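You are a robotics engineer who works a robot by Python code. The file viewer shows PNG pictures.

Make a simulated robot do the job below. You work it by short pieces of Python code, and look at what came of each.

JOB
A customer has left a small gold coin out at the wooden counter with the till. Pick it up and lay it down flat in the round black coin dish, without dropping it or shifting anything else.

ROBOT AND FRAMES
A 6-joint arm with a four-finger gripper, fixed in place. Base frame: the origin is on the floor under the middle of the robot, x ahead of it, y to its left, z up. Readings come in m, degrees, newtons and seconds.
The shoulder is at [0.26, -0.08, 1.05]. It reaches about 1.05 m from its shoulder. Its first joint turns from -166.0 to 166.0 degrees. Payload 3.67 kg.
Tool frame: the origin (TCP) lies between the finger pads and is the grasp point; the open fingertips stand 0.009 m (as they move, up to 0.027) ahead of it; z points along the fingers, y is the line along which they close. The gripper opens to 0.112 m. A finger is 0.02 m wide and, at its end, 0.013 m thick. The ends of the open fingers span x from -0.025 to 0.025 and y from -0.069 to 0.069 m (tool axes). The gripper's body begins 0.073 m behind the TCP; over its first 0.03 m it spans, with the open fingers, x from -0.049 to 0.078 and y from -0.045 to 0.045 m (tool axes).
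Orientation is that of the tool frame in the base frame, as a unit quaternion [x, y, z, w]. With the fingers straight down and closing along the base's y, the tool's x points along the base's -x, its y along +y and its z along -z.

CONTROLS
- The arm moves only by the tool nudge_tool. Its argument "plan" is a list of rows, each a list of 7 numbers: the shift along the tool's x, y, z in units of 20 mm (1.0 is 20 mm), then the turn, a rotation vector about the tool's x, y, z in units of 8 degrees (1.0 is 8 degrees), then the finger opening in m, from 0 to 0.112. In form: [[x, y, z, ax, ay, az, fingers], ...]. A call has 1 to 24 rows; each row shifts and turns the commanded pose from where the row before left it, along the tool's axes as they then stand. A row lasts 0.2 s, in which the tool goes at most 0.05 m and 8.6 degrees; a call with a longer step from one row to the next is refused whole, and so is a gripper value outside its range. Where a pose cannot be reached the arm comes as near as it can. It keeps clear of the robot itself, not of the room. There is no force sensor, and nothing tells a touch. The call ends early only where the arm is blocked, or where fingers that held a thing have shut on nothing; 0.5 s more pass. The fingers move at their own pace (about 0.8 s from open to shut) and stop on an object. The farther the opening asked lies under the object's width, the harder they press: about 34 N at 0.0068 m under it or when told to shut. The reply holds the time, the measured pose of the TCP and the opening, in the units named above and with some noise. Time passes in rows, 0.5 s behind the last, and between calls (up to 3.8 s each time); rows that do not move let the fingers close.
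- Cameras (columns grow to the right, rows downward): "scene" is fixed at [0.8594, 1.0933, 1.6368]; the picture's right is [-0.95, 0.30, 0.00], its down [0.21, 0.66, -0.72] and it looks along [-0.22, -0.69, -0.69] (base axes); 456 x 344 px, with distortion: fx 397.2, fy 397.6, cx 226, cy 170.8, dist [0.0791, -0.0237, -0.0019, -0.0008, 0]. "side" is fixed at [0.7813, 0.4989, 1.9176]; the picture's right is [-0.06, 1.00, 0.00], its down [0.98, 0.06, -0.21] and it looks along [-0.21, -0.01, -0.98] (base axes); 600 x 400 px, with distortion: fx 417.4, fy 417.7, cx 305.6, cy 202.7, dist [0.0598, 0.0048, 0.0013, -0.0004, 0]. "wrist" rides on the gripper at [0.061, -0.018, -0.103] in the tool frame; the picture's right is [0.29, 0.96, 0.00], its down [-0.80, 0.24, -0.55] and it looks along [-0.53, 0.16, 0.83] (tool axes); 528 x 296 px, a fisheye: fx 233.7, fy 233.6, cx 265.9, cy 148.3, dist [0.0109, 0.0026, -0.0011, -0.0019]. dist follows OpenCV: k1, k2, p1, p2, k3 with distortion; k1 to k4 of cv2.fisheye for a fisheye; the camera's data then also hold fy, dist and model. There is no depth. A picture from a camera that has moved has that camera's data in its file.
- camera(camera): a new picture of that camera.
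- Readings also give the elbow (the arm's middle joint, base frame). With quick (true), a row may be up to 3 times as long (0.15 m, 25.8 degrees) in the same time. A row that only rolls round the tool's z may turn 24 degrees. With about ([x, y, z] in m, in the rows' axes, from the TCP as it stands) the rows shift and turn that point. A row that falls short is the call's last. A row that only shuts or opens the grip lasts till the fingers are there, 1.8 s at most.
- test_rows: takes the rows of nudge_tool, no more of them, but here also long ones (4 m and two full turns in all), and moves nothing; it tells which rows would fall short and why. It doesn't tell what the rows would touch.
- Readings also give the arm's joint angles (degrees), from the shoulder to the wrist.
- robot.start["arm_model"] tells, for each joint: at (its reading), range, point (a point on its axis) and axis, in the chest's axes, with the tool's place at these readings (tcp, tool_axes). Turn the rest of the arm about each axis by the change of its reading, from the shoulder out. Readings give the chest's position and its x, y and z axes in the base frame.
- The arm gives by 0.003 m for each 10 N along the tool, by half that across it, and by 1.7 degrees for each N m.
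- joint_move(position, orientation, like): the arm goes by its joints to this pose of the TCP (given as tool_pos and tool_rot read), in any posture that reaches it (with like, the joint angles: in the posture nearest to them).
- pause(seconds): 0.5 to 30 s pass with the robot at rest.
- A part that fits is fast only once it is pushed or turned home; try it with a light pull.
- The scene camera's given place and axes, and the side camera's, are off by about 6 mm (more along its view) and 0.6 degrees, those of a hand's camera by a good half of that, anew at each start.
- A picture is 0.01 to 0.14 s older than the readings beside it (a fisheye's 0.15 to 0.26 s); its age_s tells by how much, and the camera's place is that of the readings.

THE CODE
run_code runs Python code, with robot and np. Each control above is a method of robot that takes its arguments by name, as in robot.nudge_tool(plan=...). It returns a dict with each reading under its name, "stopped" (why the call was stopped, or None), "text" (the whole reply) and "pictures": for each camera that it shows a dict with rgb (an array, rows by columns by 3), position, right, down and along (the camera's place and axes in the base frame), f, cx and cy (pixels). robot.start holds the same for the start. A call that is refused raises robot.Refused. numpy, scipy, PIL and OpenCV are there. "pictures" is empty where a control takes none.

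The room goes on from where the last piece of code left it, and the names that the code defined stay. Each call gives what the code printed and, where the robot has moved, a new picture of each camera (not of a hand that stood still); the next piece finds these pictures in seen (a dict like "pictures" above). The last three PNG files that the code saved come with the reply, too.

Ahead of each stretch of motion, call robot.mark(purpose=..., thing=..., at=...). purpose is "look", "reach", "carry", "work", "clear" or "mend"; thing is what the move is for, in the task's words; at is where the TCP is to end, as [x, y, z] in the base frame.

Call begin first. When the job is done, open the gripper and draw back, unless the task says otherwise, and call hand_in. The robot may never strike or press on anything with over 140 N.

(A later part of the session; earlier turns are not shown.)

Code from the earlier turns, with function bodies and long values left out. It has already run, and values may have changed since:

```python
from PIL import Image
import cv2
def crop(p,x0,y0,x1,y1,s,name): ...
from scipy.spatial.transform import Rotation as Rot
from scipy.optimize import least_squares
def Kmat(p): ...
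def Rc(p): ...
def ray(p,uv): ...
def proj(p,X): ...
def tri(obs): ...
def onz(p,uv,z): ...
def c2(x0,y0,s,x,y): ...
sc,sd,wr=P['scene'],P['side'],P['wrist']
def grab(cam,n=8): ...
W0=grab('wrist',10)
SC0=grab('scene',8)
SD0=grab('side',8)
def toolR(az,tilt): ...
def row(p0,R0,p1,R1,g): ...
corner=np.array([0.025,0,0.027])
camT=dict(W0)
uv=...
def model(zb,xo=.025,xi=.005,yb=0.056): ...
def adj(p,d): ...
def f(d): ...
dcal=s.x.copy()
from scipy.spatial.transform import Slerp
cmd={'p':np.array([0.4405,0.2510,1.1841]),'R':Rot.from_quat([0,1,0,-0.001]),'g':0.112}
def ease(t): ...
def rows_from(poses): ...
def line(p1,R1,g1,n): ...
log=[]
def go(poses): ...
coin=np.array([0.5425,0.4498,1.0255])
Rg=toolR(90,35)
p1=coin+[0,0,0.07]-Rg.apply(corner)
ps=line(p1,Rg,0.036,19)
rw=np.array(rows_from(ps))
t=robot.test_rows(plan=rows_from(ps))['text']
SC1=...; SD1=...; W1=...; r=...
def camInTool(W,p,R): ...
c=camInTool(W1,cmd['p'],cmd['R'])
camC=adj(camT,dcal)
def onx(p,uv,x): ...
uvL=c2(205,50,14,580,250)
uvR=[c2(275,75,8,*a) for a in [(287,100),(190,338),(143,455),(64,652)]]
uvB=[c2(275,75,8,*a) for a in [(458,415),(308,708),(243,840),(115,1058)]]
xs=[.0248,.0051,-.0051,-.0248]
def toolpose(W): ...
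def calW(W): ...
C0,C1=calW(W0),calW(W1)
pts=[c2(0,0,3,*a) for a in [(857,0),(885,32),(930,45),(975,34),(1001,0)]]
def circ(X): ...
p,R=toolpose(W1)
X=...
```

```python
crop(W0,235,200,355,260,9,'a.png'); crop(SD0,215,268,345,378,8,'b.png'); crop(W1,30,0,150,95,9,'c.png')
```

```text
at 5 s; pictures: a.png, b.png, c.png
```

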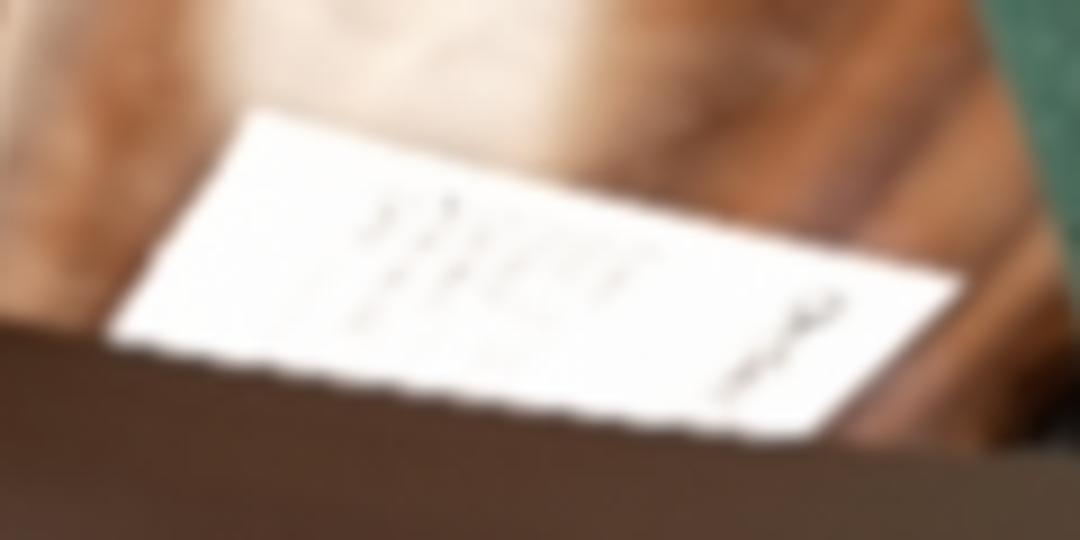

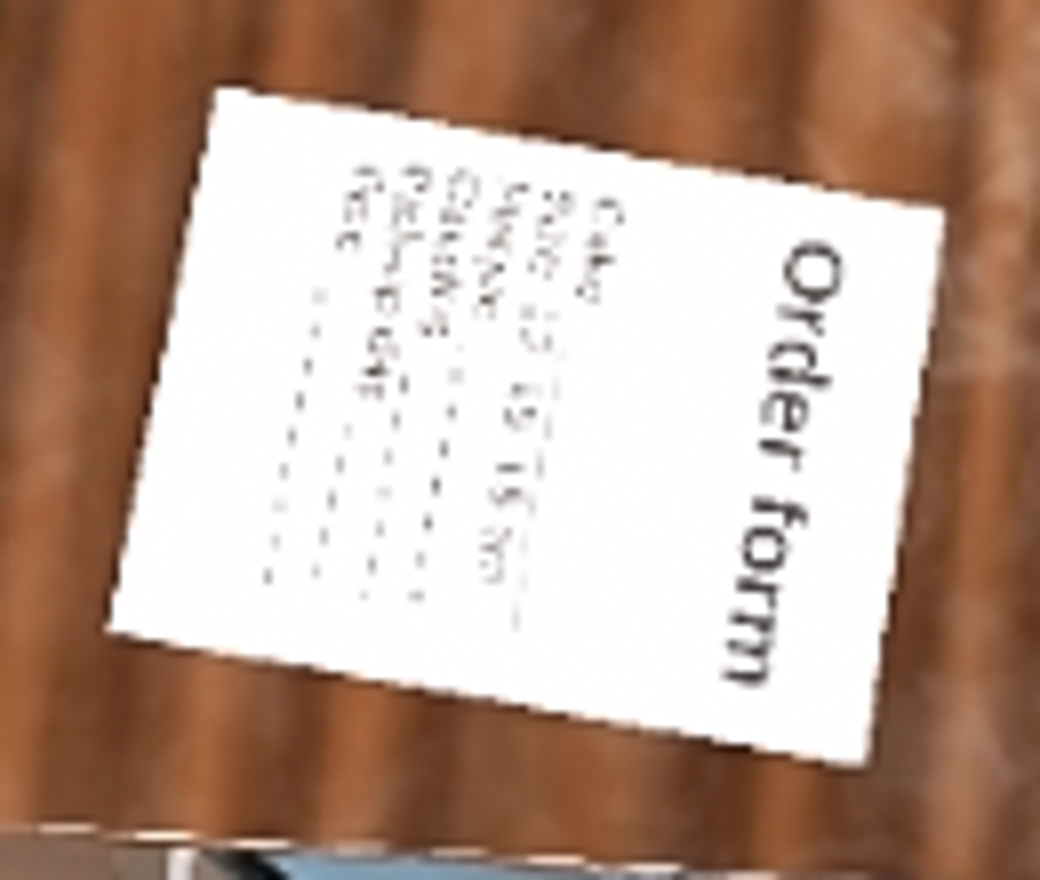

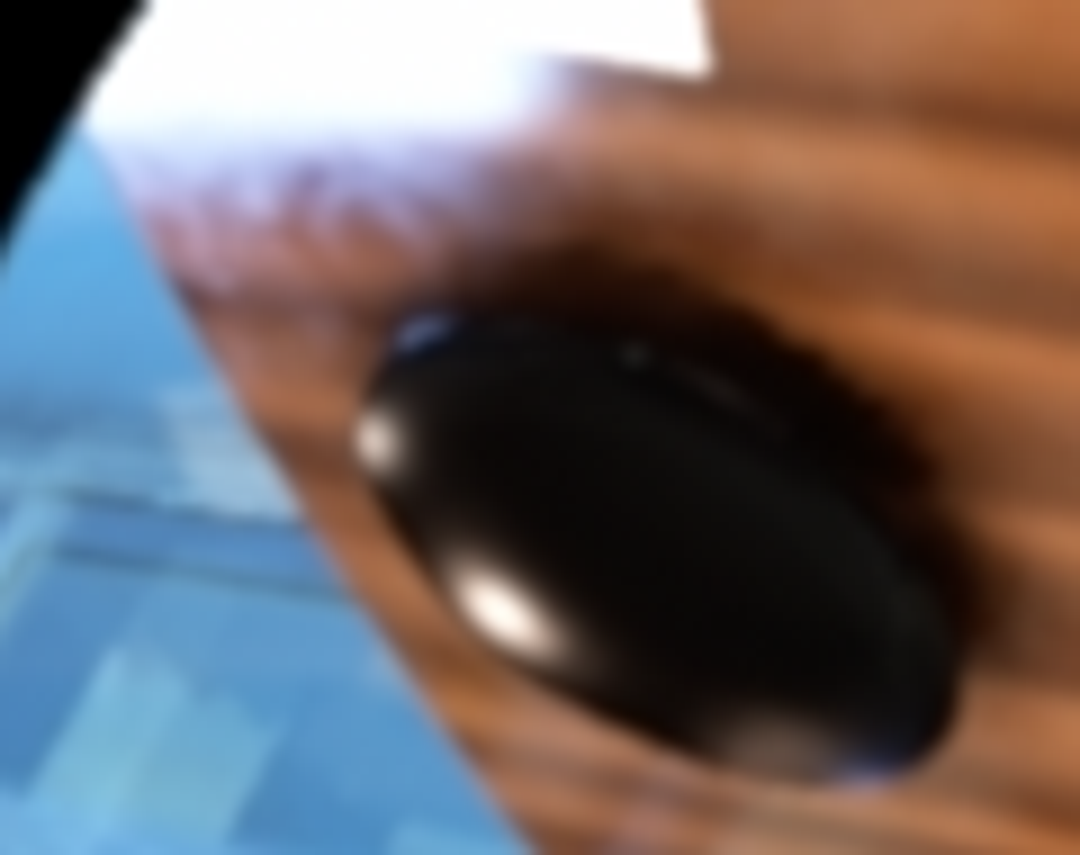

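```python
crop(SC0,385,105,456,305,5,'a.png'); crop(SD0,275,0,480,140,5,'b.png'); crop(SD0,130,60,240,130,9,'c.png')
```

```text
at 5 s; pictures: a.png, b.png, c.png
```

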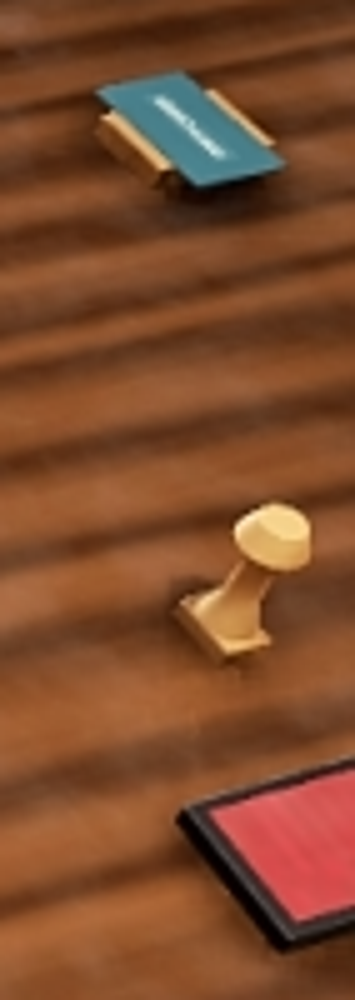

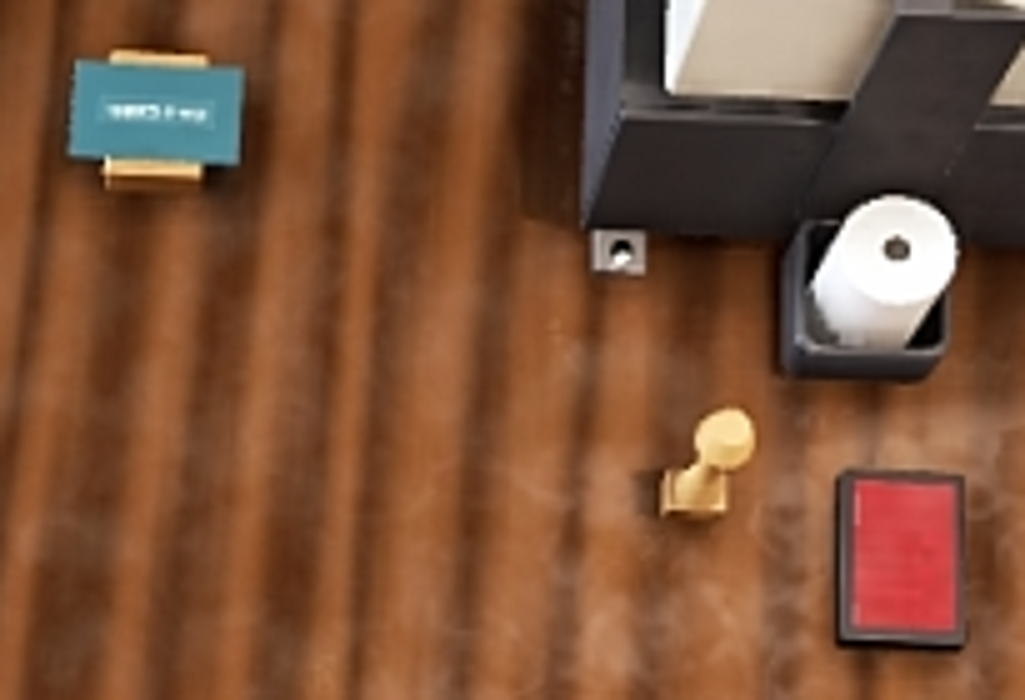

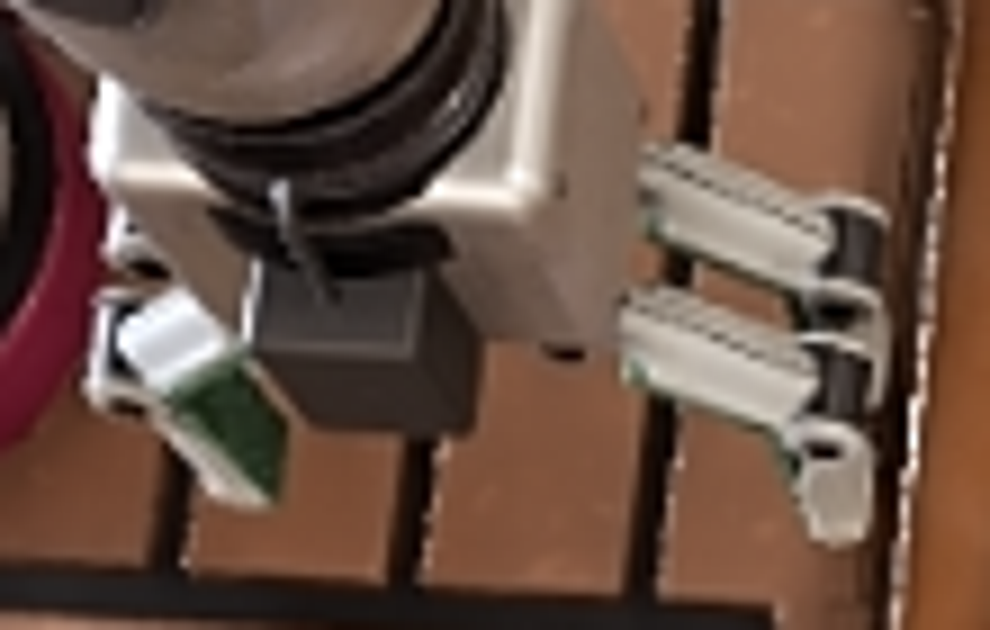

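```python
views={'W0':W0,'W1':W1}
obs=[]
for n,a,b in zip(['P1','P2','P3','P4'],[(84,101),(445,53),(511,437),(87,506)],[(106,631),(216,85),(947,210),(866,769)]):
    obs+=[('sc',n,c2(100,150,6,*a),.4),('sd',n,c2(215,268,8,*b),.4)]
obs+=[('W0','P2',c2(235,200,9,251,105),.4),('W0','P3',c2(235,200,9,972,274),.5),('W1','P3',c2(30,0,9,716,81),.5)]
for n,a,b in zip(['S1','S2','S3','S4','R1','R2','ST'],[(95,90),(183,70),(288,165),(195,187),(210,812),(293,922),(281,523)],[(69,156),(75,60),(246,68),(240,166),(852,627),(955,631),(733,429)]):
    obs+=[('sc',n,c2(385,105,5,*a),.5),('sd',n,c2(275,0,5,*b),.5)]
obs+=[('W1','S4',c2(0,0,3,1492,377),.8),('W1','S3',c2(0,0,3,1517,402),.8)]
obs+=[('sc','coin',c2(243,135,14,403,226),.3),('sd','coin',c2(265,160,14,356,294),.3),('W0','coin',c2(325,110,7,262,311),.6)]
obs+=[('sc','lid',c2(243,135,14,423,277),.4),('sd','lid',c2(265,160,14,419,303),.4)]
fobs=[('sd','W0',(-.025,-.056,.009),c2(130,60,9,278,502)),('sd','W1',(.025,.019,.027),c2(250,125,12,538,478)),('sd','W1',(-.025,.019,.027),c2(250,125,12,760,438)),
('sc','W1',(.025,.019,.027),c2(240,70,9,362,458)),('sc','W1',(-.025,.019,.027),c2(240,70,9,447,457)),('sc','W1',(-.025,-.019,.027),c2(240,70,9,295,485)),('sc','W0',(-.025,-.056,.009),c2(250,0,10,150,335))]
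rim=[('sc',[c2(100,150,6,*a) for a in [(212,765),(270,625),(470,535),(620,585),(685,715),(620,865),(420,950),(265,885)]]),
     ('sd',[c2(340,270,8,*a) for a in [(110,390),(180,200),(370,119),(570,205),(655,415),(590,600),(395,688),(190,595)]]),
     ('W1',[c2(30,0,9,*a) for a in [(353,440),(420,570),(540,680),(700,765),(840,788),(930,755),(400,330)]])]
uv0=uv.copy()
def BA():
    names=sorted({o[1] for o in obs}); vn=list(views)
    def cams(x):
        cc=adj(camT,x[12:18]); out={'sc':adj(sc,x[:6]),'sd':adj(sd,x[6:12]),'T':cc}; tp={}
        for i,v in enumerate(vn):
            p,R=toolpose(views[v]); e=x[26+6*i:32+6*i]; p=p+e[:3]; R=Rot.from_rotvec(e[3:])*R; tp[v]=(p,R)
            q=dict(cc); q['position']=p+R.apply(cc['position'])
            for k in ['right','down','along']: q[k]=R.apply(cc[k])
            out[v]=q
        return out,tp
    o0=26+6*len(vn)
    def F(x):
        C,tp=cams(x); X={n:x[o0+3*i:o0+3*i+3] for i,n in enumerate(names)}
        r=[x[0:3]/.008,x[3:6]/.0105,x[6:9]/.008,x[9:12]/.0105,x[12:15]/.004,x[15:18]/.006,[(x[19]-.025)/.0003,(x[20]-.005)/.0005,(x[21]-.056)/.001]]
        r.append((proj(C['T'],model(*x[18:22]))-uv0).ravel()/.6)
        r.append((proj(C['T'],[[x[19],-.0188,.027]]+[[a,.0188,.027] for a in (x[19],x[20],-x[20],-x[19])])-np.array([uvL]+uvR)).ravel()/.6)
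        for i in range(len(vn)): r+=[x[26+6*i:29+6*i]/.0007,x[29+6*i:32+6*i]/.003]
        for c,n,u,s in obs: r.append((proj(C[c],X[n])-u)/s)
        for c,v,t,u in fobs: r.append((proj(C[c],tp[v][0]+tp[v][1].apply(t))-u)/.7)
        r.append([(X[n][2]-X['P1'][2])/.0003 for n in ['P2','P3','P4']])
        for c,us in rim:
            Y=onz(C[c],us,x[24]); r.append((np.linalg.norm(Y[:,:2]-x[22:24],axis=1)-x[25])/.0015)
        return np.concatenate(r)
    x0=np.r_[np.zeros(12),dcal,[.83,.68,.96,.078],np.zeros(6*len(vn))]
    C,_=cams(x0)
    x0=np.r_[x0,np.concatenate([tri([(C[c],u) for c,m,u,s in obs if m==n])[0] for n in names])]
    s=least_squares(F,x0,x_scale=1e-3); x=s.x; sig=np.sqrt(np.diag(np.linalg.inv(s.jac.T@s.jac)))
    print('chi2',2*s.cost,len(s.fun)-len(x),'max',np.abs(s.fun).max(),np.abs(s.fun).argmax())
    for n,i in [('sc',0),('sd',6),('wr',12)]: print(n,x[i:i+3]*1000,np.degrees(x[i+3:i+6]))
    print('dish',x[22:26],sig[22:26])
    X={n:x[o0+3*i:o0+3*i+3] for i,n in enumerate(names)}
    for i,n in enumerate(names): print(n,X[n],sig[o0+3*i:o0+3*i+3])
    return x,cams(x)[0],X
xb,CB,XB=BA()
print([np.linalg.norm(XB[a]-XB[b]) for a,b in [('P1','P2'),('P2','P3'),('P3','P4'),('P4','P1')]])
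print(circ(onz(CB['W1'],pts,XB['lid'][2])))
```

```text
chi2 46.40742644933986 96 max 1.3879331428579178 34
sc [-1.1273  7.0442 -4.9403] [0.4185 0.1846 0.0939]
sd [2.3737 0.248  3.3417] [-0.5543  0.3843  0.1764]
wr [-5.0137  2.1864  4.5504] [-0.2185  0.0504 -0.2764]
dish [0.822  0.6721 0.9621 0.0746] [0.0018 0.0019 0.0017 0.0005]
P1 [0.9024 0.326  0.9476] [0.002  0.0017 0.0016]
P2 [0.7539 0.3404 0.9476] [0.0015 0.0013 0.0016]
P3 [0.7751 0.5526 0.9477] [0.0015 0.0015 0.0015]
P4 [0.9243 0.5368 0.9476] [0.0021 0.0018 0.0016]
R1 [0.3543 0.804  0.9566] [0.0022 0.0023 0.0027]
R2 [0.3559 0.8522 0.9577] [0.0023 0.0025 0.0028]
S1 [0.1244 0.404  0.964 ] [0.0032 0.0021 0.0033]
S2 [0.0694 0.4034 0.9642] [0.0035 0.0023 0.0034]
S3 [0.0717 0.4915 0.966 ] [0.003  0.0019 0.0024]
S4 [0.1264 0.4909 0.9656] [0.0027 0.0018 0.0023]
ST [0.2891 0.7285 1.0211] [0.0022 0.002  0.0025]
coin [0.5297 0.4384 0.9972] [0.0009 0.001  0.0013]
lid [0.5295 0.4486 0.9938] [0.0012 0.0013 0.0021]
[np.float64(0.14917825923708358), np.float64(0.21328354732547877), np.float64(0.15002681175689467), np.float64(0.21196324374640862)]
(array([0.5282, 0.4496]), np.float64(0.02091348457576718))
at 5 s; pictures: none, as the robot has not moved
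```

```python
corner=np.array([0.0248,0,0.027])
def corner_now(W):
    p,R=toolpose(W); return p+R.apply(corner)
coin=np.array([0.529,0.439,0.996])
robot.mark(purpose='reach',thing='gold coin',at=[float(v) for v in coin-Rg.apply(corner)])
d=coin+[0,0,0.042]-corner_now(W1); print(d)
r=go(line(cmd['p']+d,Rg,0.036,6))
W2=grab('wrist',12); SC2=grab('scene',6); SD2=grab('side',6)
print(toolpose(W2)[0]-cmd['p'],corner_now(W2))
crop(W2,215,0,345,110,9,'a.png'); crop(SC2,240,90,310,180,10,'b.png')
```

```text
[-0.012  -0.0112 -0.0568]
clock: 6.2
tool_pos: [0.5291, 0.4449, 1.0762]
tool_rot: [-0.674, 0.675, 0.211, 0.212]
finger_gap: 0.0371
joint angles: [-62.8, 13.6, 0.0, 106.2, 29.6, 31.9, -48.6]
elbow: [0.3193, 0.0444, 1.4547]
joints allow a turn about the tool's z of: [220.0, -120.0]
chest position: [0.2612, 0.0015, 1.0488]
chest axes: [[1.0, 0.0, -0.0013], [0.0, 1.0, -0.0007], [0.0013, 0.0007, 1.0]]
stopped None cmd [0.5305 0.4436 1.0751] meas-cmd mm [-1.4112  1.2898  1.0919] deg [-0.1807 -0.0529 -0.1017]
[-0.0011  0.0007  0.0004] [0.5295 0.4393 1.0392]
at 6 s; pictures: scene, wrist, side, a.png, b.png
```

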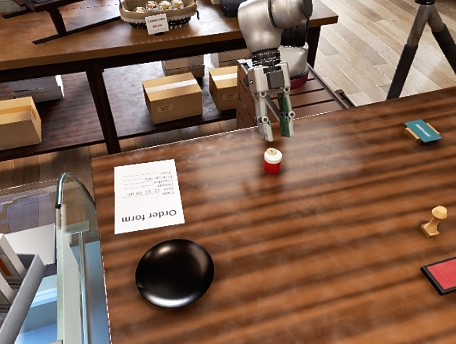

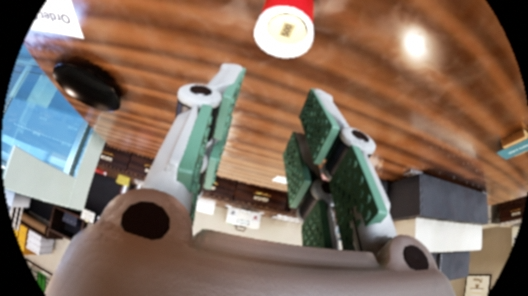

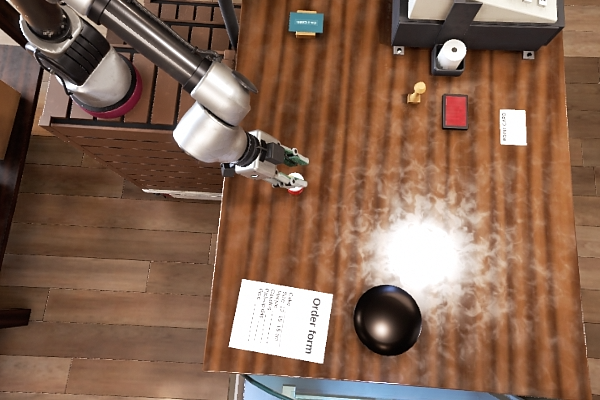

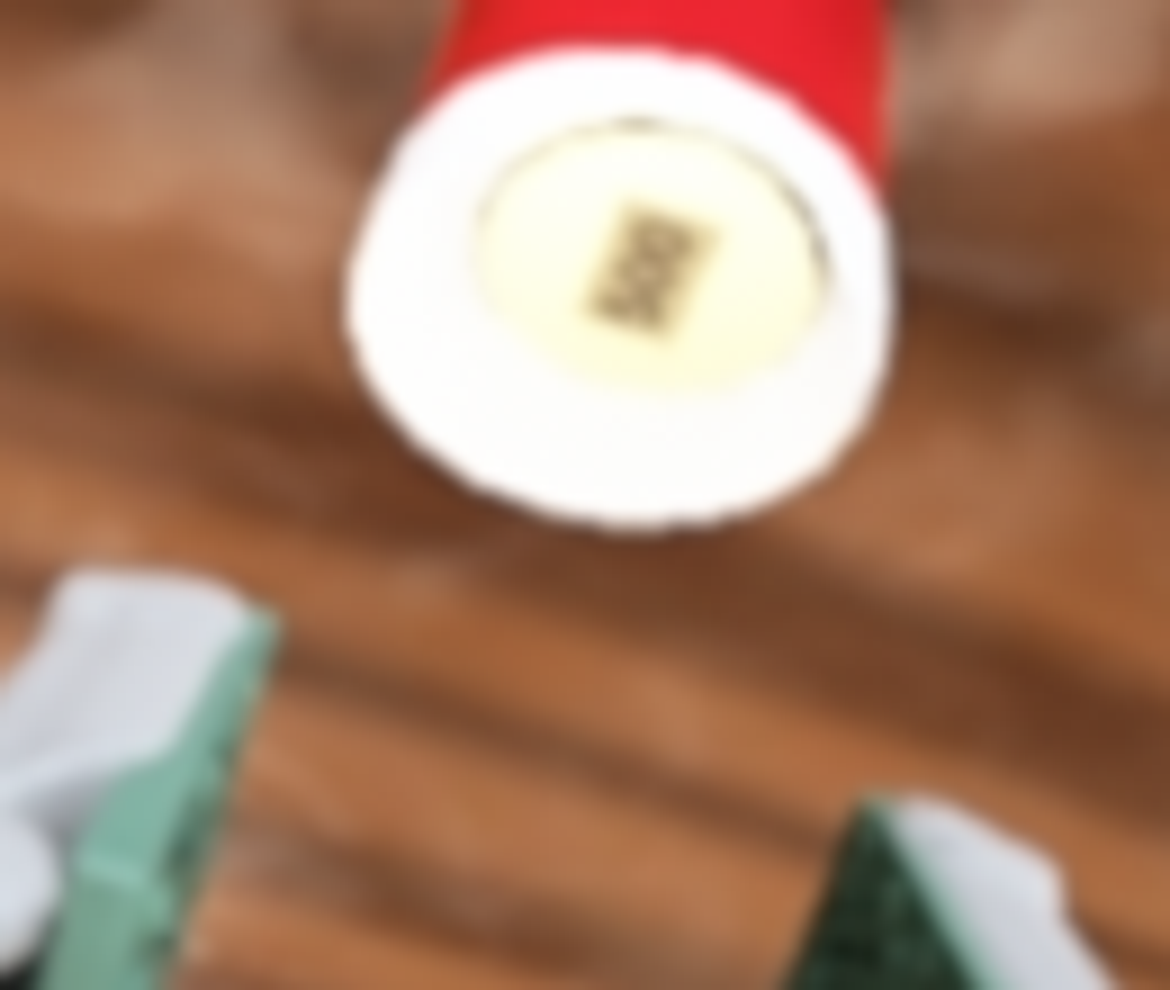

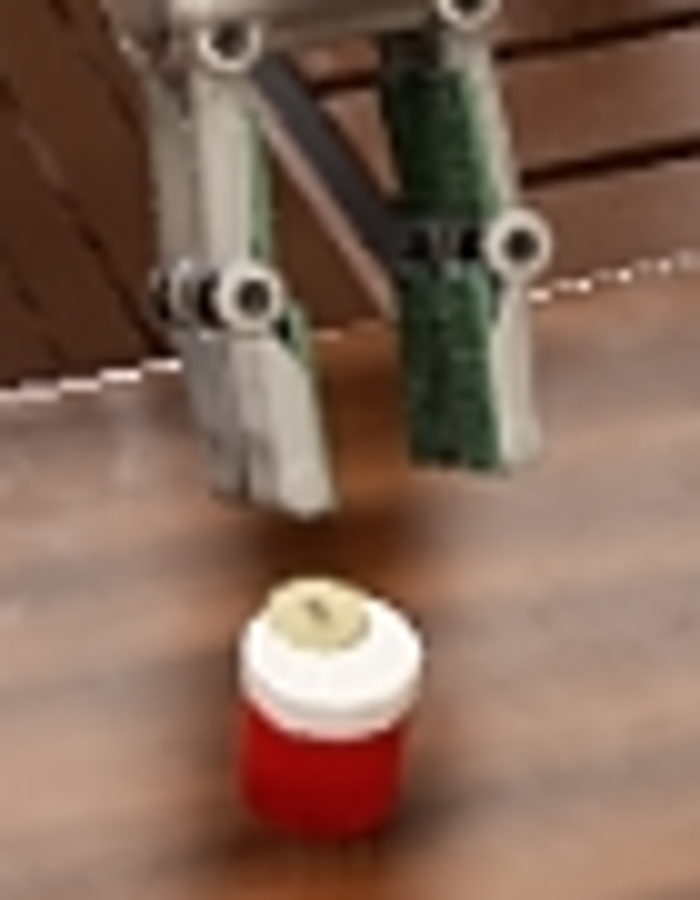

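```python
views['W2']=W2
obs+=[('W2','coin',c2(215,0,9,651,269),.25),('W2','P3',np.array([84.3,38.5]),1.0)]
fobs+=[('sc','W2',(.025,.019,.027),c2(240,90,10,412,468)),('sc','W2',(-.025,.019,.027),c2(240,90,10,502,473))]
xb,CB,XB=BA()
def enh(W,x0,y0,x1,y1,s,name,lo=170):
    q=dict(W); q['rgb']=np.clip((W['rgb']-lo)/(255-lo),0,1)*255; crop(q,x0,y0,x1,y1,s,name)
enh(W2,250,0,320,65,15,'a.png',190)
def ortho(W,C,c,half,res,name,lo=0,circles=()):
    n=int(2*half/res); g=(np.arange(n)+.5)*res-half
    X,Y=np.meshgrid(g,-g); Pn=np.c_[c[0]+X.ravel(),c[1]+Y.ravel(),np.full(n*n,c[2])]
    u=proj(C,Pn).reshape(n,n,2).astype(np.float32)
    im=cv2.remap(W['rgb'].astype(np.float32),u[...,0],u[...,1],cv2.INTER_CUBIC)
    im=np.ascontiguousarray((np.clip((im-lo)/(255-lo),0,1)*255).astype(np.uint8))
    for rr in circles: cv2.circle(im,(n//2,n//2),int(round(rr/res)),(0,0,255),1)
    cv2.drawMarker(im,(n//2,n//2),(0,0,255))
    Image.fromarray(im).save(name)
ortho(W2,CB['W2'],XB['coin'],.035,.00007,'b.png',170,[.01325])
crop(W2,20,0,140,120,8,'c.png')
```

```text
chi2 48.60738378786839 104 max 1.3894196021478442 41
sc [-0.8243  6.5972 -5.7422] [0.3938 0.2078 0.0941]
sd [2.2385 0.398  2.8668] [-0.5824  0.3726  0.1623]
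wr [-5.0016  2.2688  4.5162] [-0.1856  0.0514 -0.2606]
dish [0.8221 0.6716 0.962  0.0746] [0.0015 0.0017 0.0016 0.0005]
P1 [0.9024 0.3256 0.9475] [0.0017 0.0016 0.0013]
P2 [0.754  0.3401 0.9474] [0.0013 0.0012 0.0013]
P3 [0.7751 0.5523 0.9475] [0.0012 0.0013 0.0013]
P4 [0.9243 0.5364 0.9475] [0.0018 0.0017 0.0013]
R1 [0.3548 0.8035 0.9567] [0.0021 0.0021 0.0026]
R2 [0.3564 0.8516 0.9578] [0.0022 0.0022 0.0026]
S1 [0.1252 0.4039 0.9645] [0.003  0.0021 0.0031]
S2 [0.0702 0.4033 0.9647] [0.0034 0.0022 0.0033]
S3 [0.0725 0.4914 0.9664] [0.0029 0.0018 0.0023]
S4 [0.1271 0.4908 0.9659] [0.0026 0.0017 0.0022]
ST [0.2897 0.7282 1.0213] [0.0021 0.0018 0.0024]
coin [0.5299 0.4382 0.9974] [0.0006 0.0007 0.001 ]
lid [0.5298 0.4483 0.9939] [0.0011 0.0012 0.002 ]
at 6 s; pictures: a.png, b.png, c.png
```

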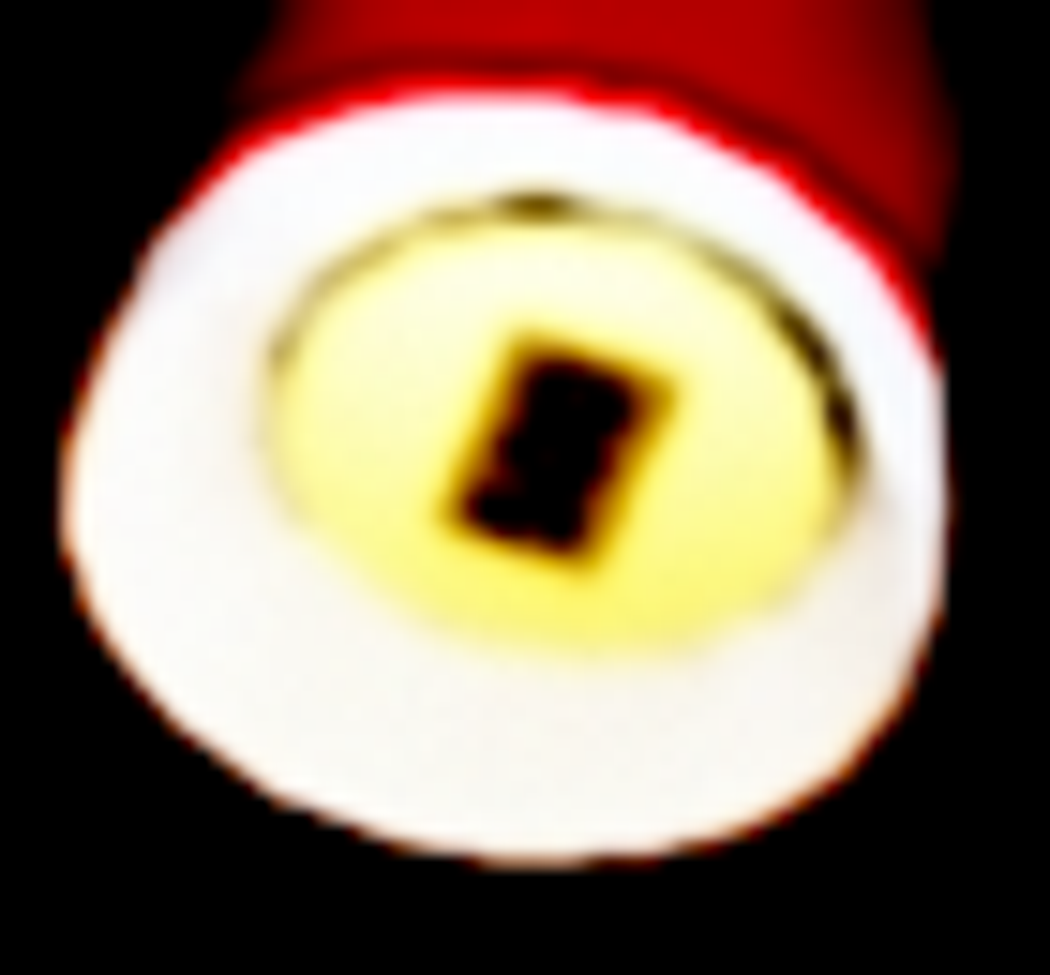

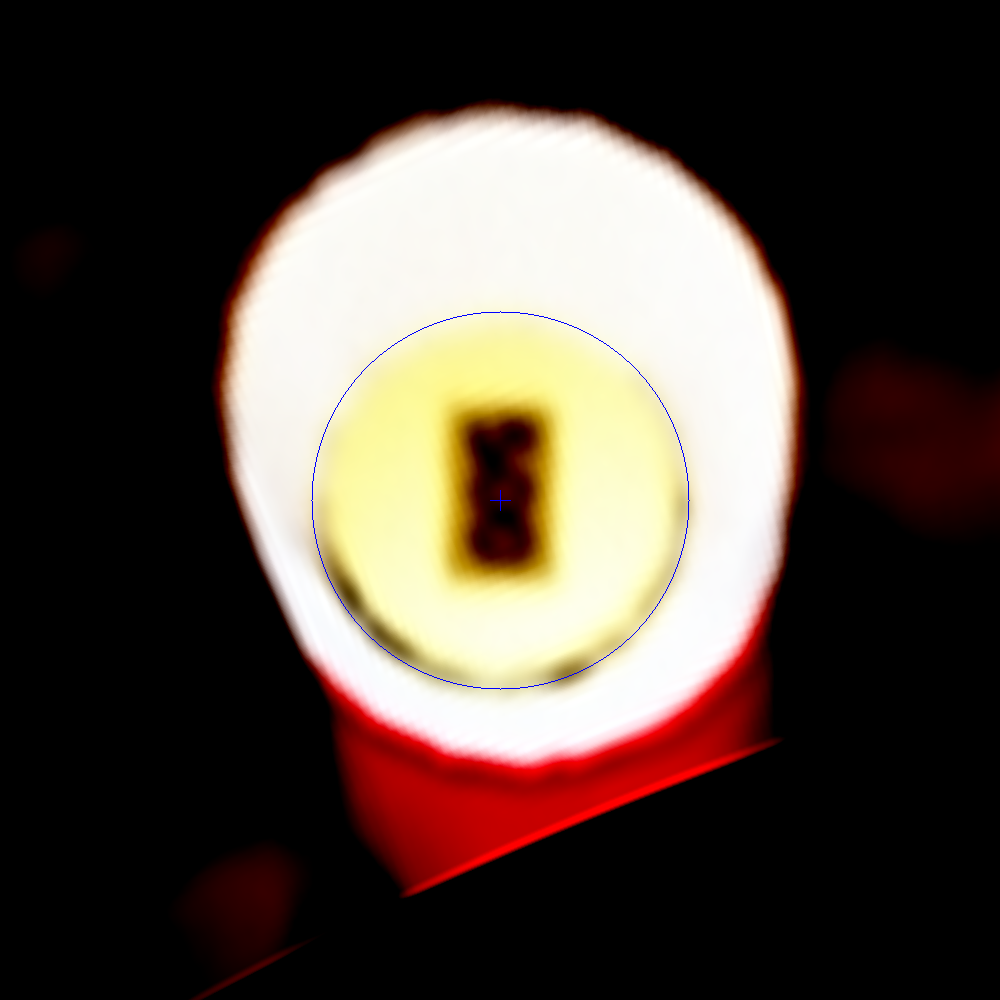

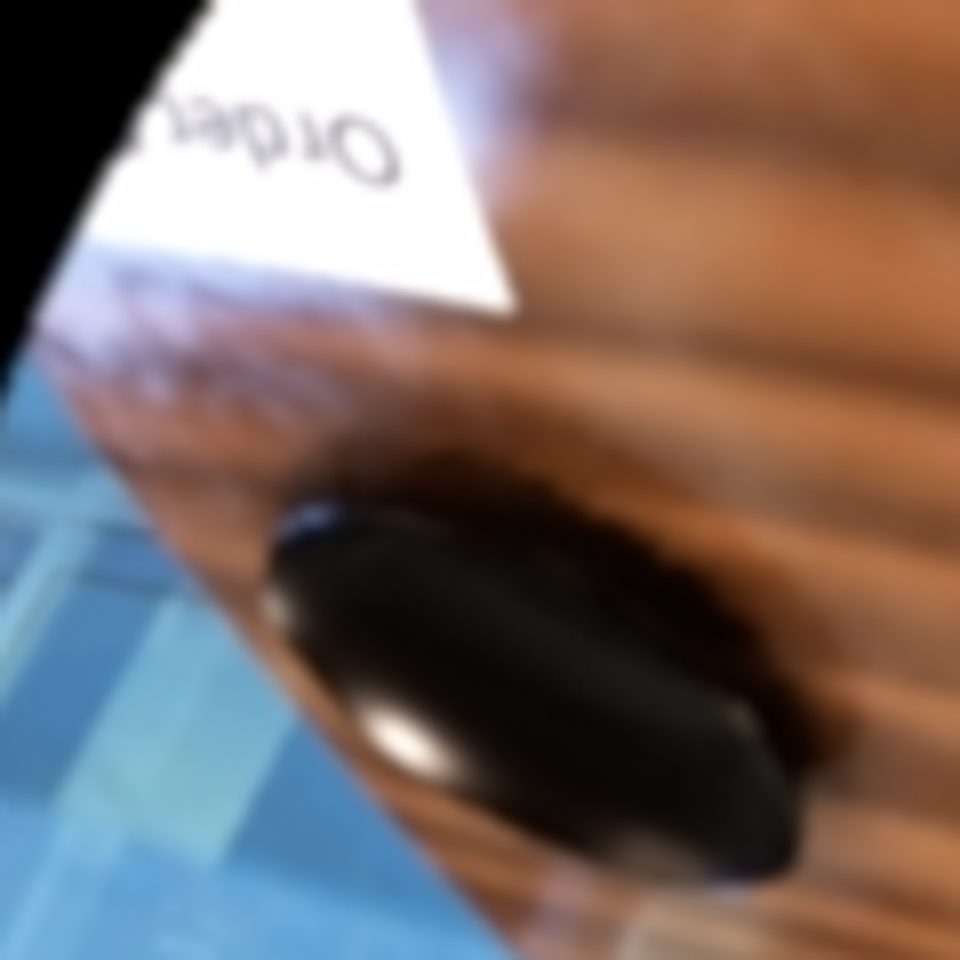

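```python
def planeview(W,C,o,ex,ey,hx,hy,res,name,lines=()):
    nx,ny=int(2*hx/res),int(2*hy/res)
    X,Y=np.meshgrid((np.arange(nx)+.5)*res-hx,-((np.arange(ny)+.5)*res-hy))
    Pn=np.array(o)+X.ravel()[:,None]*np.array(ex)+Y.ravel()[:,None]*np.array(ey)
    u=proj(C,Pn).reshape(ny,nx,2).astype(np.float32)
    im=np.ascontiguousarray(np.clip(cv2.remap(W['rgb'].astype(np.float32),u[...,0],u[...,1],cv2.INTER_CUBIC),0,255).astype(np.uint8))
    for a,b in lines: cv2.line(im,(int((a[0]+hx)/res),int((hy-a[1])/res)),(int((b[0]+hx)/res),int((hy-b[1])/res)),(0,0,255),1)
    Image.fromarray(im).save(name)
T=CB['T']; print(xb[18:22])
up=np.array([0.968,0,0.25])
planeview(W2,T,[xb[19],0,.027],[0,1,0],up,.04,.012,.00006,'a.png',[((-.04,0),(.04,0)),((-.0185,-.003),(-.0185,.003)),((.0185,-.003),(.0185,.003))])
planeview(W2,T,[0,.0188,.005],[1,0,0],[0,0,1],.035,.035,.00008,'b.png',[((-.025,.022),(.025,.022)),((.025,.022),(.025,-.025)),((-.025,.022),(-.025,-.025))])
planeview(W0,T,[0,-.056,-.013],[1,0,0],[0,0,1],.035,.035,.00008,'c.png',[((-.025,.022),(.025,.022)),((.025,.022),(.025,-.025)),((-.025,.022),(-.025,-.025))])
```

```text
[-0.0361  0.0249  0.0052  0.0573]
at 6 s; pictures: a.png, b.png, c.png
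```

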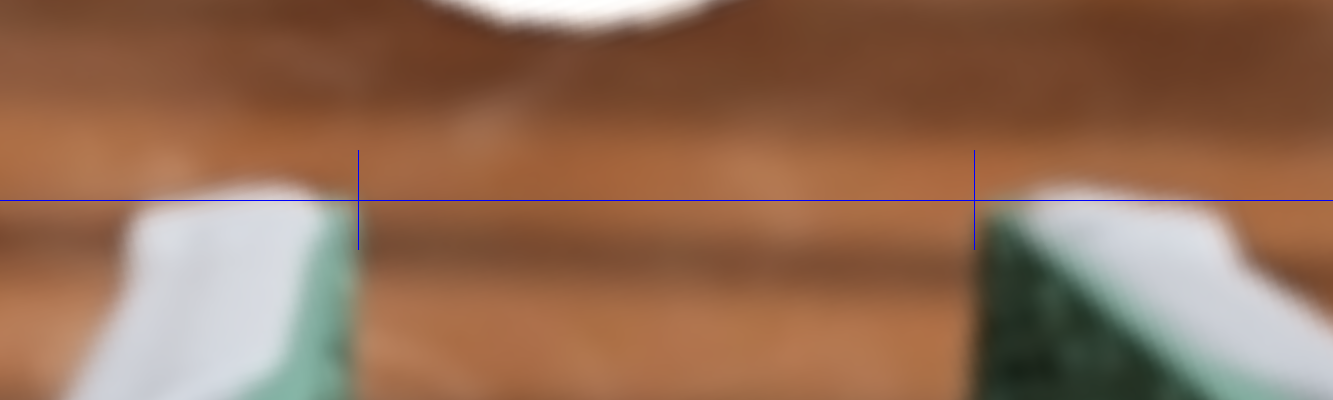

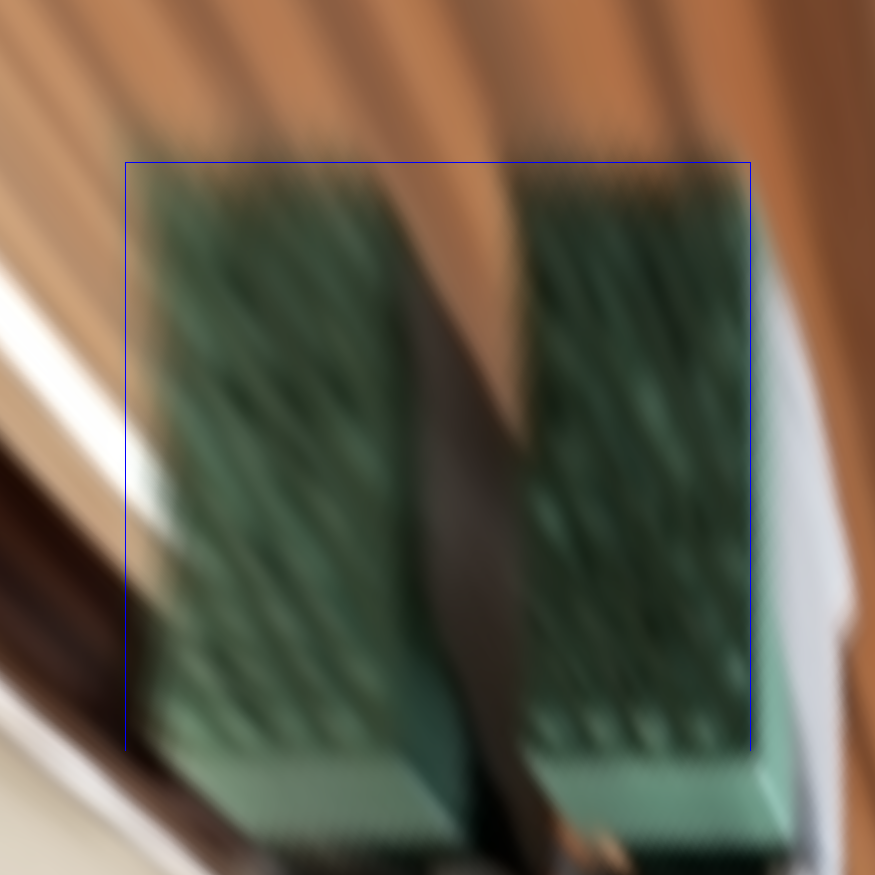

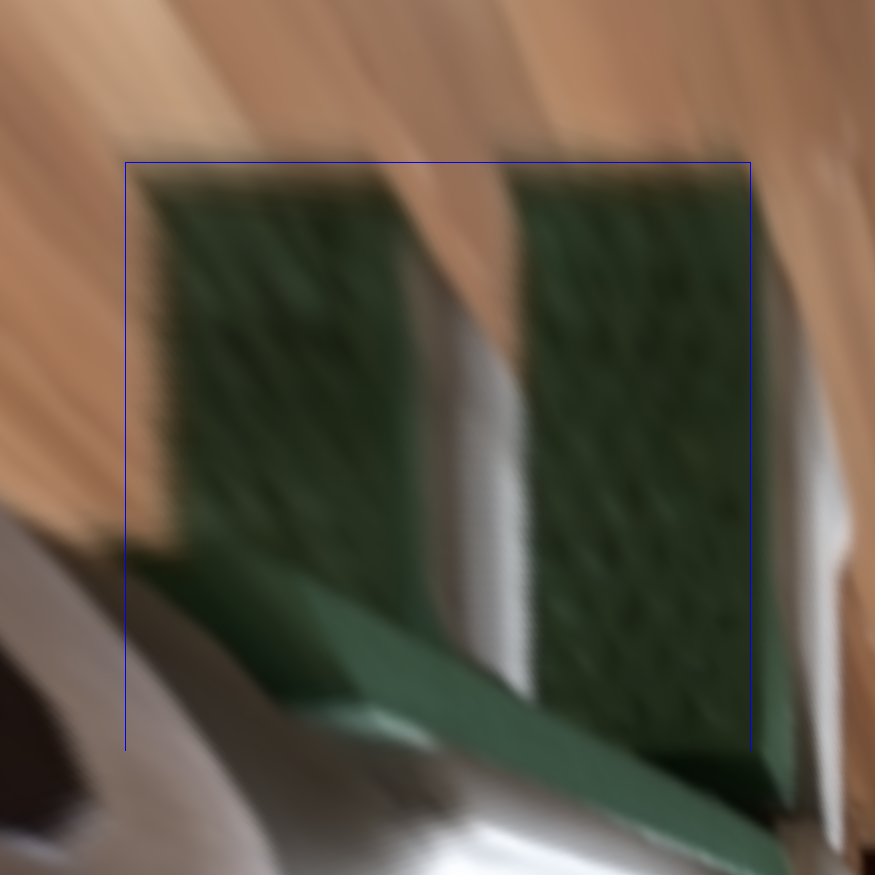

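```python
corner=np.array([0.0249,0,0.027])
def tool_from_cam(C,T):
    R=Rot.from_matrix(Rc(C)@np.linalg.inv(Rc(T))); return C['position']-R.apply(T['position']),R
p,R=tool_from_cam(CB['W2'],CB['T']); cn=p+R.apply(corner); print(cn)
d=XB['coin']+[0,-0.0005,0.0022]-cn; print(d)
robot.mark(purpose='reach',thing='gold coin',at=[float(v) for v in XB['coin']-[0,0,.0015]-Rg.apply(corner)])
r=go(line(cmd['p']+d,Rg,0.031,7))
W3=grab('wrist',16); SC3=grab('scene',10); SD3=grab('side',6)
print(toolpose(W3)[0]-cmd['p'],corner_now(W3))
crop(W3,215,20,345,130,9,'a.png'); crop(SC3,250,125,300,180,18,'b.png'); crop(SD3,265,150,325,210,14,'c.png')
```

```text
[0.5294 0.4394 1.0392]
[ 0.0006 -0.0016 -0.0396]
clock: 8.3
tool_pos: [0.5311, 0.4435, 1.0361]
tool_rot: [-0.674, 0.675, 0.214, 0.212]
finger_gap: 0.0307
joint angles: [-62.1, 16.4, 0.0, 108.3, 35.1, 28.0, -55.3]
elbow: [0.3349, 0.062, 1.4439]
joints allow a turn about the tool's z of: [220.0, -110.0]
chest position: [0.2615, 0.0008, 1.0484]
chest axes: [[1.0, 0.0, -0.0013], [0.0, 1.0, -0.0007], [0.0013, 0.0007, 1.0]]
stopped None cmd [0.5311 0.442  1.0355] meas-cmd mm [0.0268 1.5013 0.6064] deg [ 0.0511  0.1789 -0.0285]
[-0.001   0.0003 -0.0002] [0.5301 0.4373 0.9989]
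at 8 s; pictures: scene, wrist, side, a.png, b.png, c.png
```

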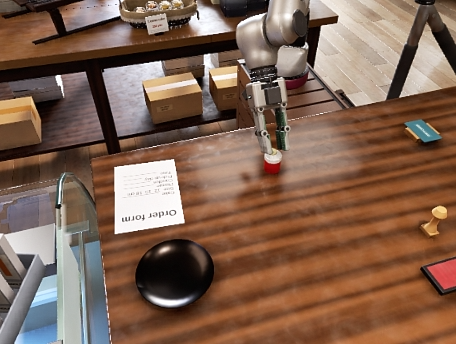

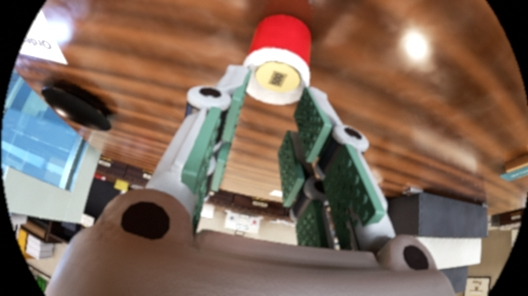

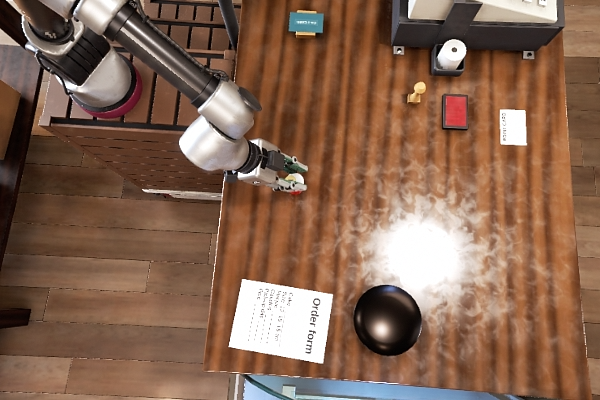

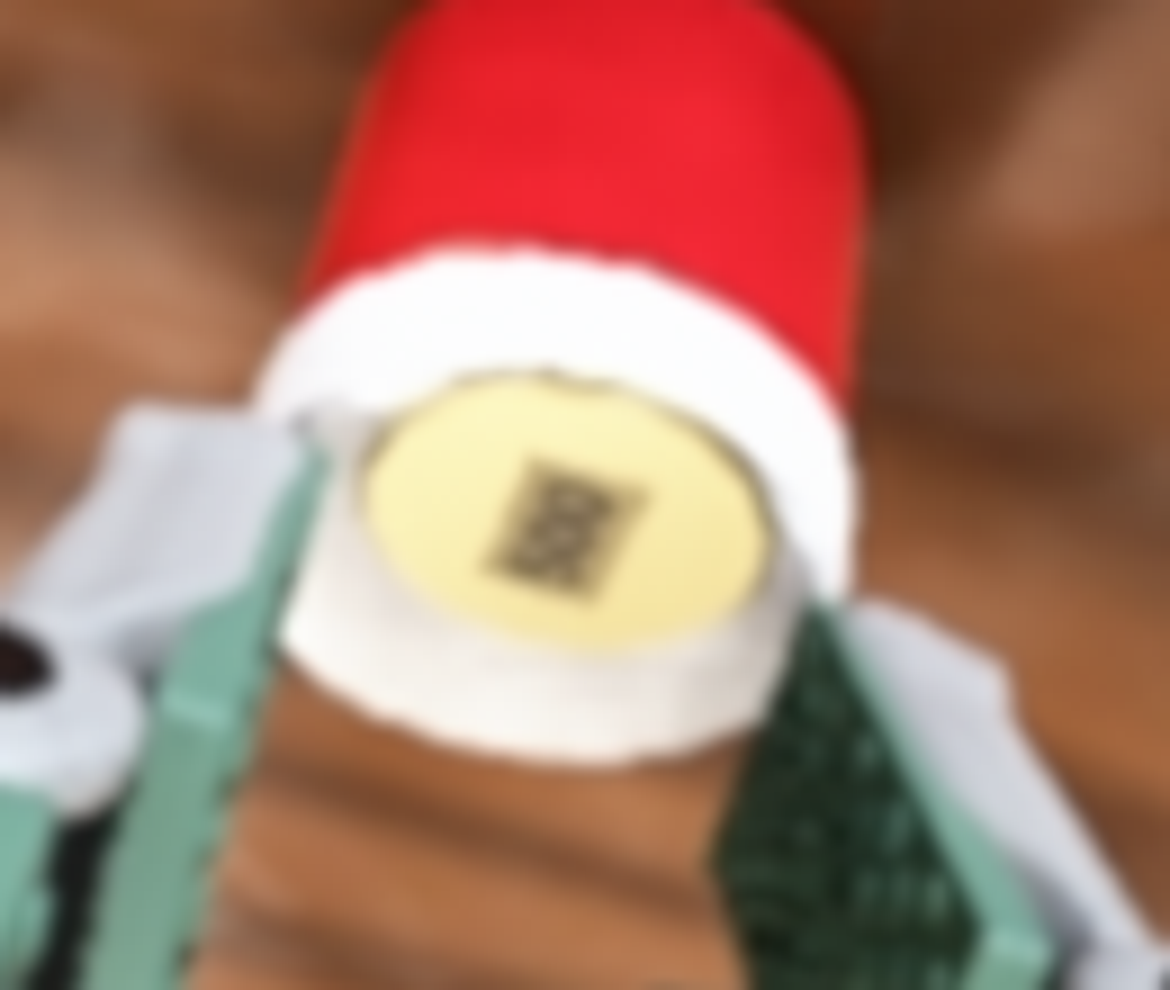

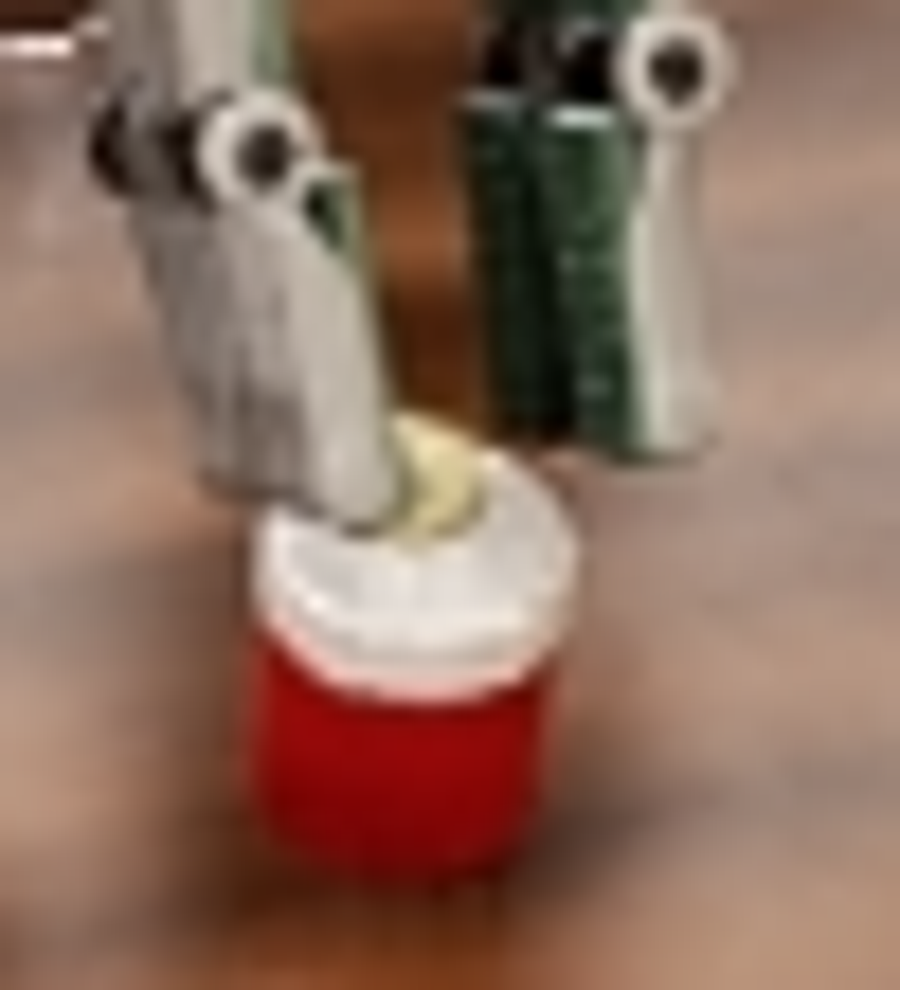

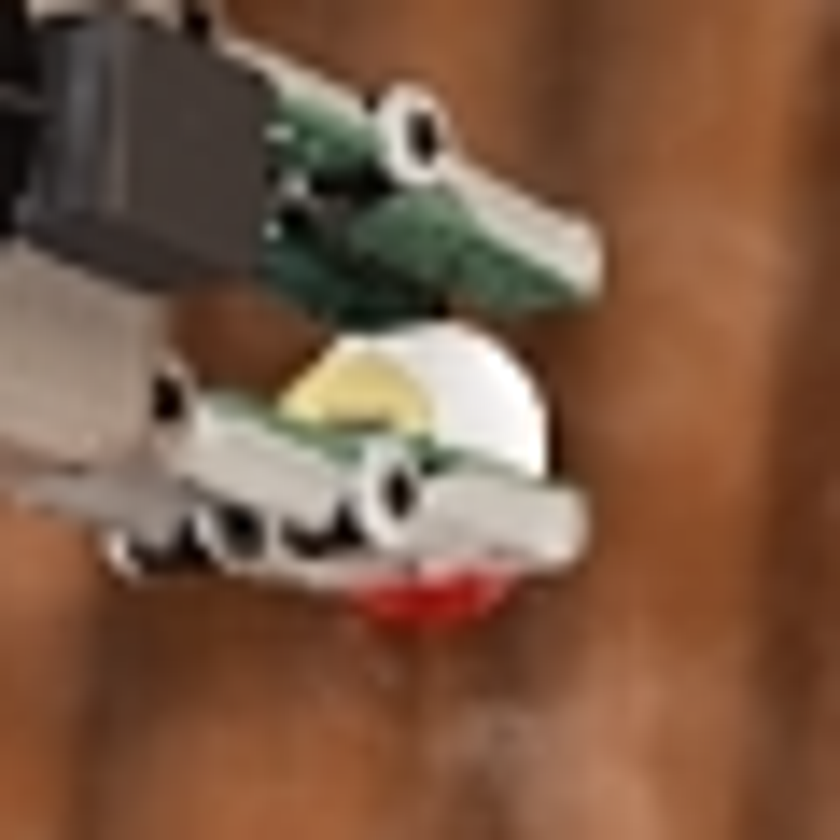

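```python
from scipy import ndimage as ndi
views['W3']=W3
obs+=[('W3','coin',c2(215,20,9,565,531),.2)]
xb,CB,XB=BA()
p,R=tool_from_cam(CB['W3'],CB['T']); cn=p+R.apply(corner); print('corner',cn,'coin-corner mm',(XB['coin']-cn)*1000,'y axis',R.apply([0,1,0]))
def coinedge(W,C,c,angs):
    y=W['rgb'][...,0]*.5+W['rgb'][...,1]*.5-W['rgb'][...,2]; out=[]
    rs=np.arange(.009,.0158,.00005)
    for a in np.radians(angs):
        Pn=c+rs[:,None]*np.array([np.cos(a),np.sin(a),0]); u=proj(C,Pn); v=ndi.map_coordinates(y,[u[:,1],u[:,0]],order=3)
        th=(v[:30].mean()+v[-8:].mean())/2; i=np.where(v>th)[0][-1]; out.append(Pn[i])
    return np.array(out)
for n in ['W2','W3']:
    E=coinedge(views[n],CB[n],XB['coin'],np.arange(0,360,15)); print(n,np.round(np.linalg.norm(E-XB['coin'],axis=1)*1000,1),circ(E),circ(E[:14]))
print(tri([(calW(W2),c2(215,0,9,651,269)),(calW(W3),c2(215,20,9,565,531))]))
ortho(W3,CB['W3'],XB['coin'],.035,.00007,'a.png',100,[.01325])
enh(W3,235,35,320,110,13,'b.png',170)
for y in [-.016,.016]:
  for x in [.025,-.025]:
    X=p+R.apply([x,y,.027]); print(x,y,(proj(CB['sc'],X)+.5-[250,125])*18,(proj(CB['sd'],X)+.5-[265,150])*14)
print((proj(CB['sc'],XB['coin'])+.5-[250,125])*18,(proj(CB['sd'],XB['coin'])+.5-[265,150])*14)
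```

```text
chi2 51.06875383058024 106 max 1.409981523237415 41
sc [-1.3157  6.3032 -5.8974] [0.385  0.1945 0.1074]
sd [1.895  0.528  2.5682] [-0.5823  0.3592  0.178 ]
wr [-4.938   2.2331  4.5653] [-0.1989  0.0164 -0.2677]
dish [0.8218 0.6716 0.9625 0.0745] [0.0014 0.0017 0.0015 0.0005]
P1 [0.9022 0.3259 0.948 ] [0.0017 0.0016 0.0013]
P2 [0.7539 0.3404 0.948 ] [0.0012 0.0011 0.0013]
P3 [0.775  0.5524 0.9481] [0.0012 0.0013 0.0012]
P4 [0.924  0.5365 0.948 ] [0.0017 0.0017 0.0013]
R1 [0.355  0.8032 0.9571] [0.0021 0.002  0.0026]
R2 [0.3565 0.8514 0.9582] [0.0021 0.0022 0.0026]
S1 [0.1256 0.4039 0.9648] [0.003  0.0021 0.0031]
S2 [0.0707 0.4033 0.9651] [0.0033 0.0022 0.0032]
S3 [0.0729 0.4913 0.9667] [0.0028 0.0018 0.0023]
S4 [0.1275 0.4907 0.9662] [0.0025 0.0016 0.0021]
ST [0.2899 0.728  1.0216] [0.0021 0.0018 0.0023]
coin [0.5301 0.4384 0.9981] [0.0005 0.0007 0.0008]
lid [0.5299 0.4485 0.9943] [0.0011 0.0012 0.0019]
corner [0.5298 0.4368 0.9983] coin-corner mm [ 0.2951  1.6331 -0.1582] y axis [-1.     -0.003   0.0017]
W2 [13.9 13.4 13.3 13.  12.3 12.3 12.4 12.2 12.2 12.5 12.4 12.7 13.1 13.4
 13.3 13.4 13.7 14.  14.3 14.4 14.3 14.4 14.1 13.9] (array([0.5305, 0.4375]), np.float64(0.013327912087180158)) (array([0.5305, 0.4372]), np.float64(0.013516647707175025))
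W3 [13.2 13.  12.5 12.3 12.2 12.1 12.2 12.2 12.5 12.2 12.2 12.4 12.6 12.7
 12.8 13.  13.4 13.7 13.8 13.9 14.  14.  13.7 13.3] (array([0.5304, 0.4376]), np.float64(0.012947607391149326)) (array([0.5303, 0.4377]), np.float64(0.01287003482995518))
(array([0.531 , 0.433 , 1.0036]), [array([-0.4 , -0.06]), array([0.52, 0.09])])
0.025 -0.016 [276.5292 482.9521] [339.9163 526.6009]
-0.025 -0.016 [412.0732 515.6111] [589.7787 495.8339]
0.025 0.016 [496.8456 435.7616] [353.4229 337.9583]
-0.025 0.016 [643.0396 465.67  ] [601.8941 301.5766]
[389.7785 468.2604] [357.0531 434.475 ]
at 8 s; pictures: a.png, b.png
```

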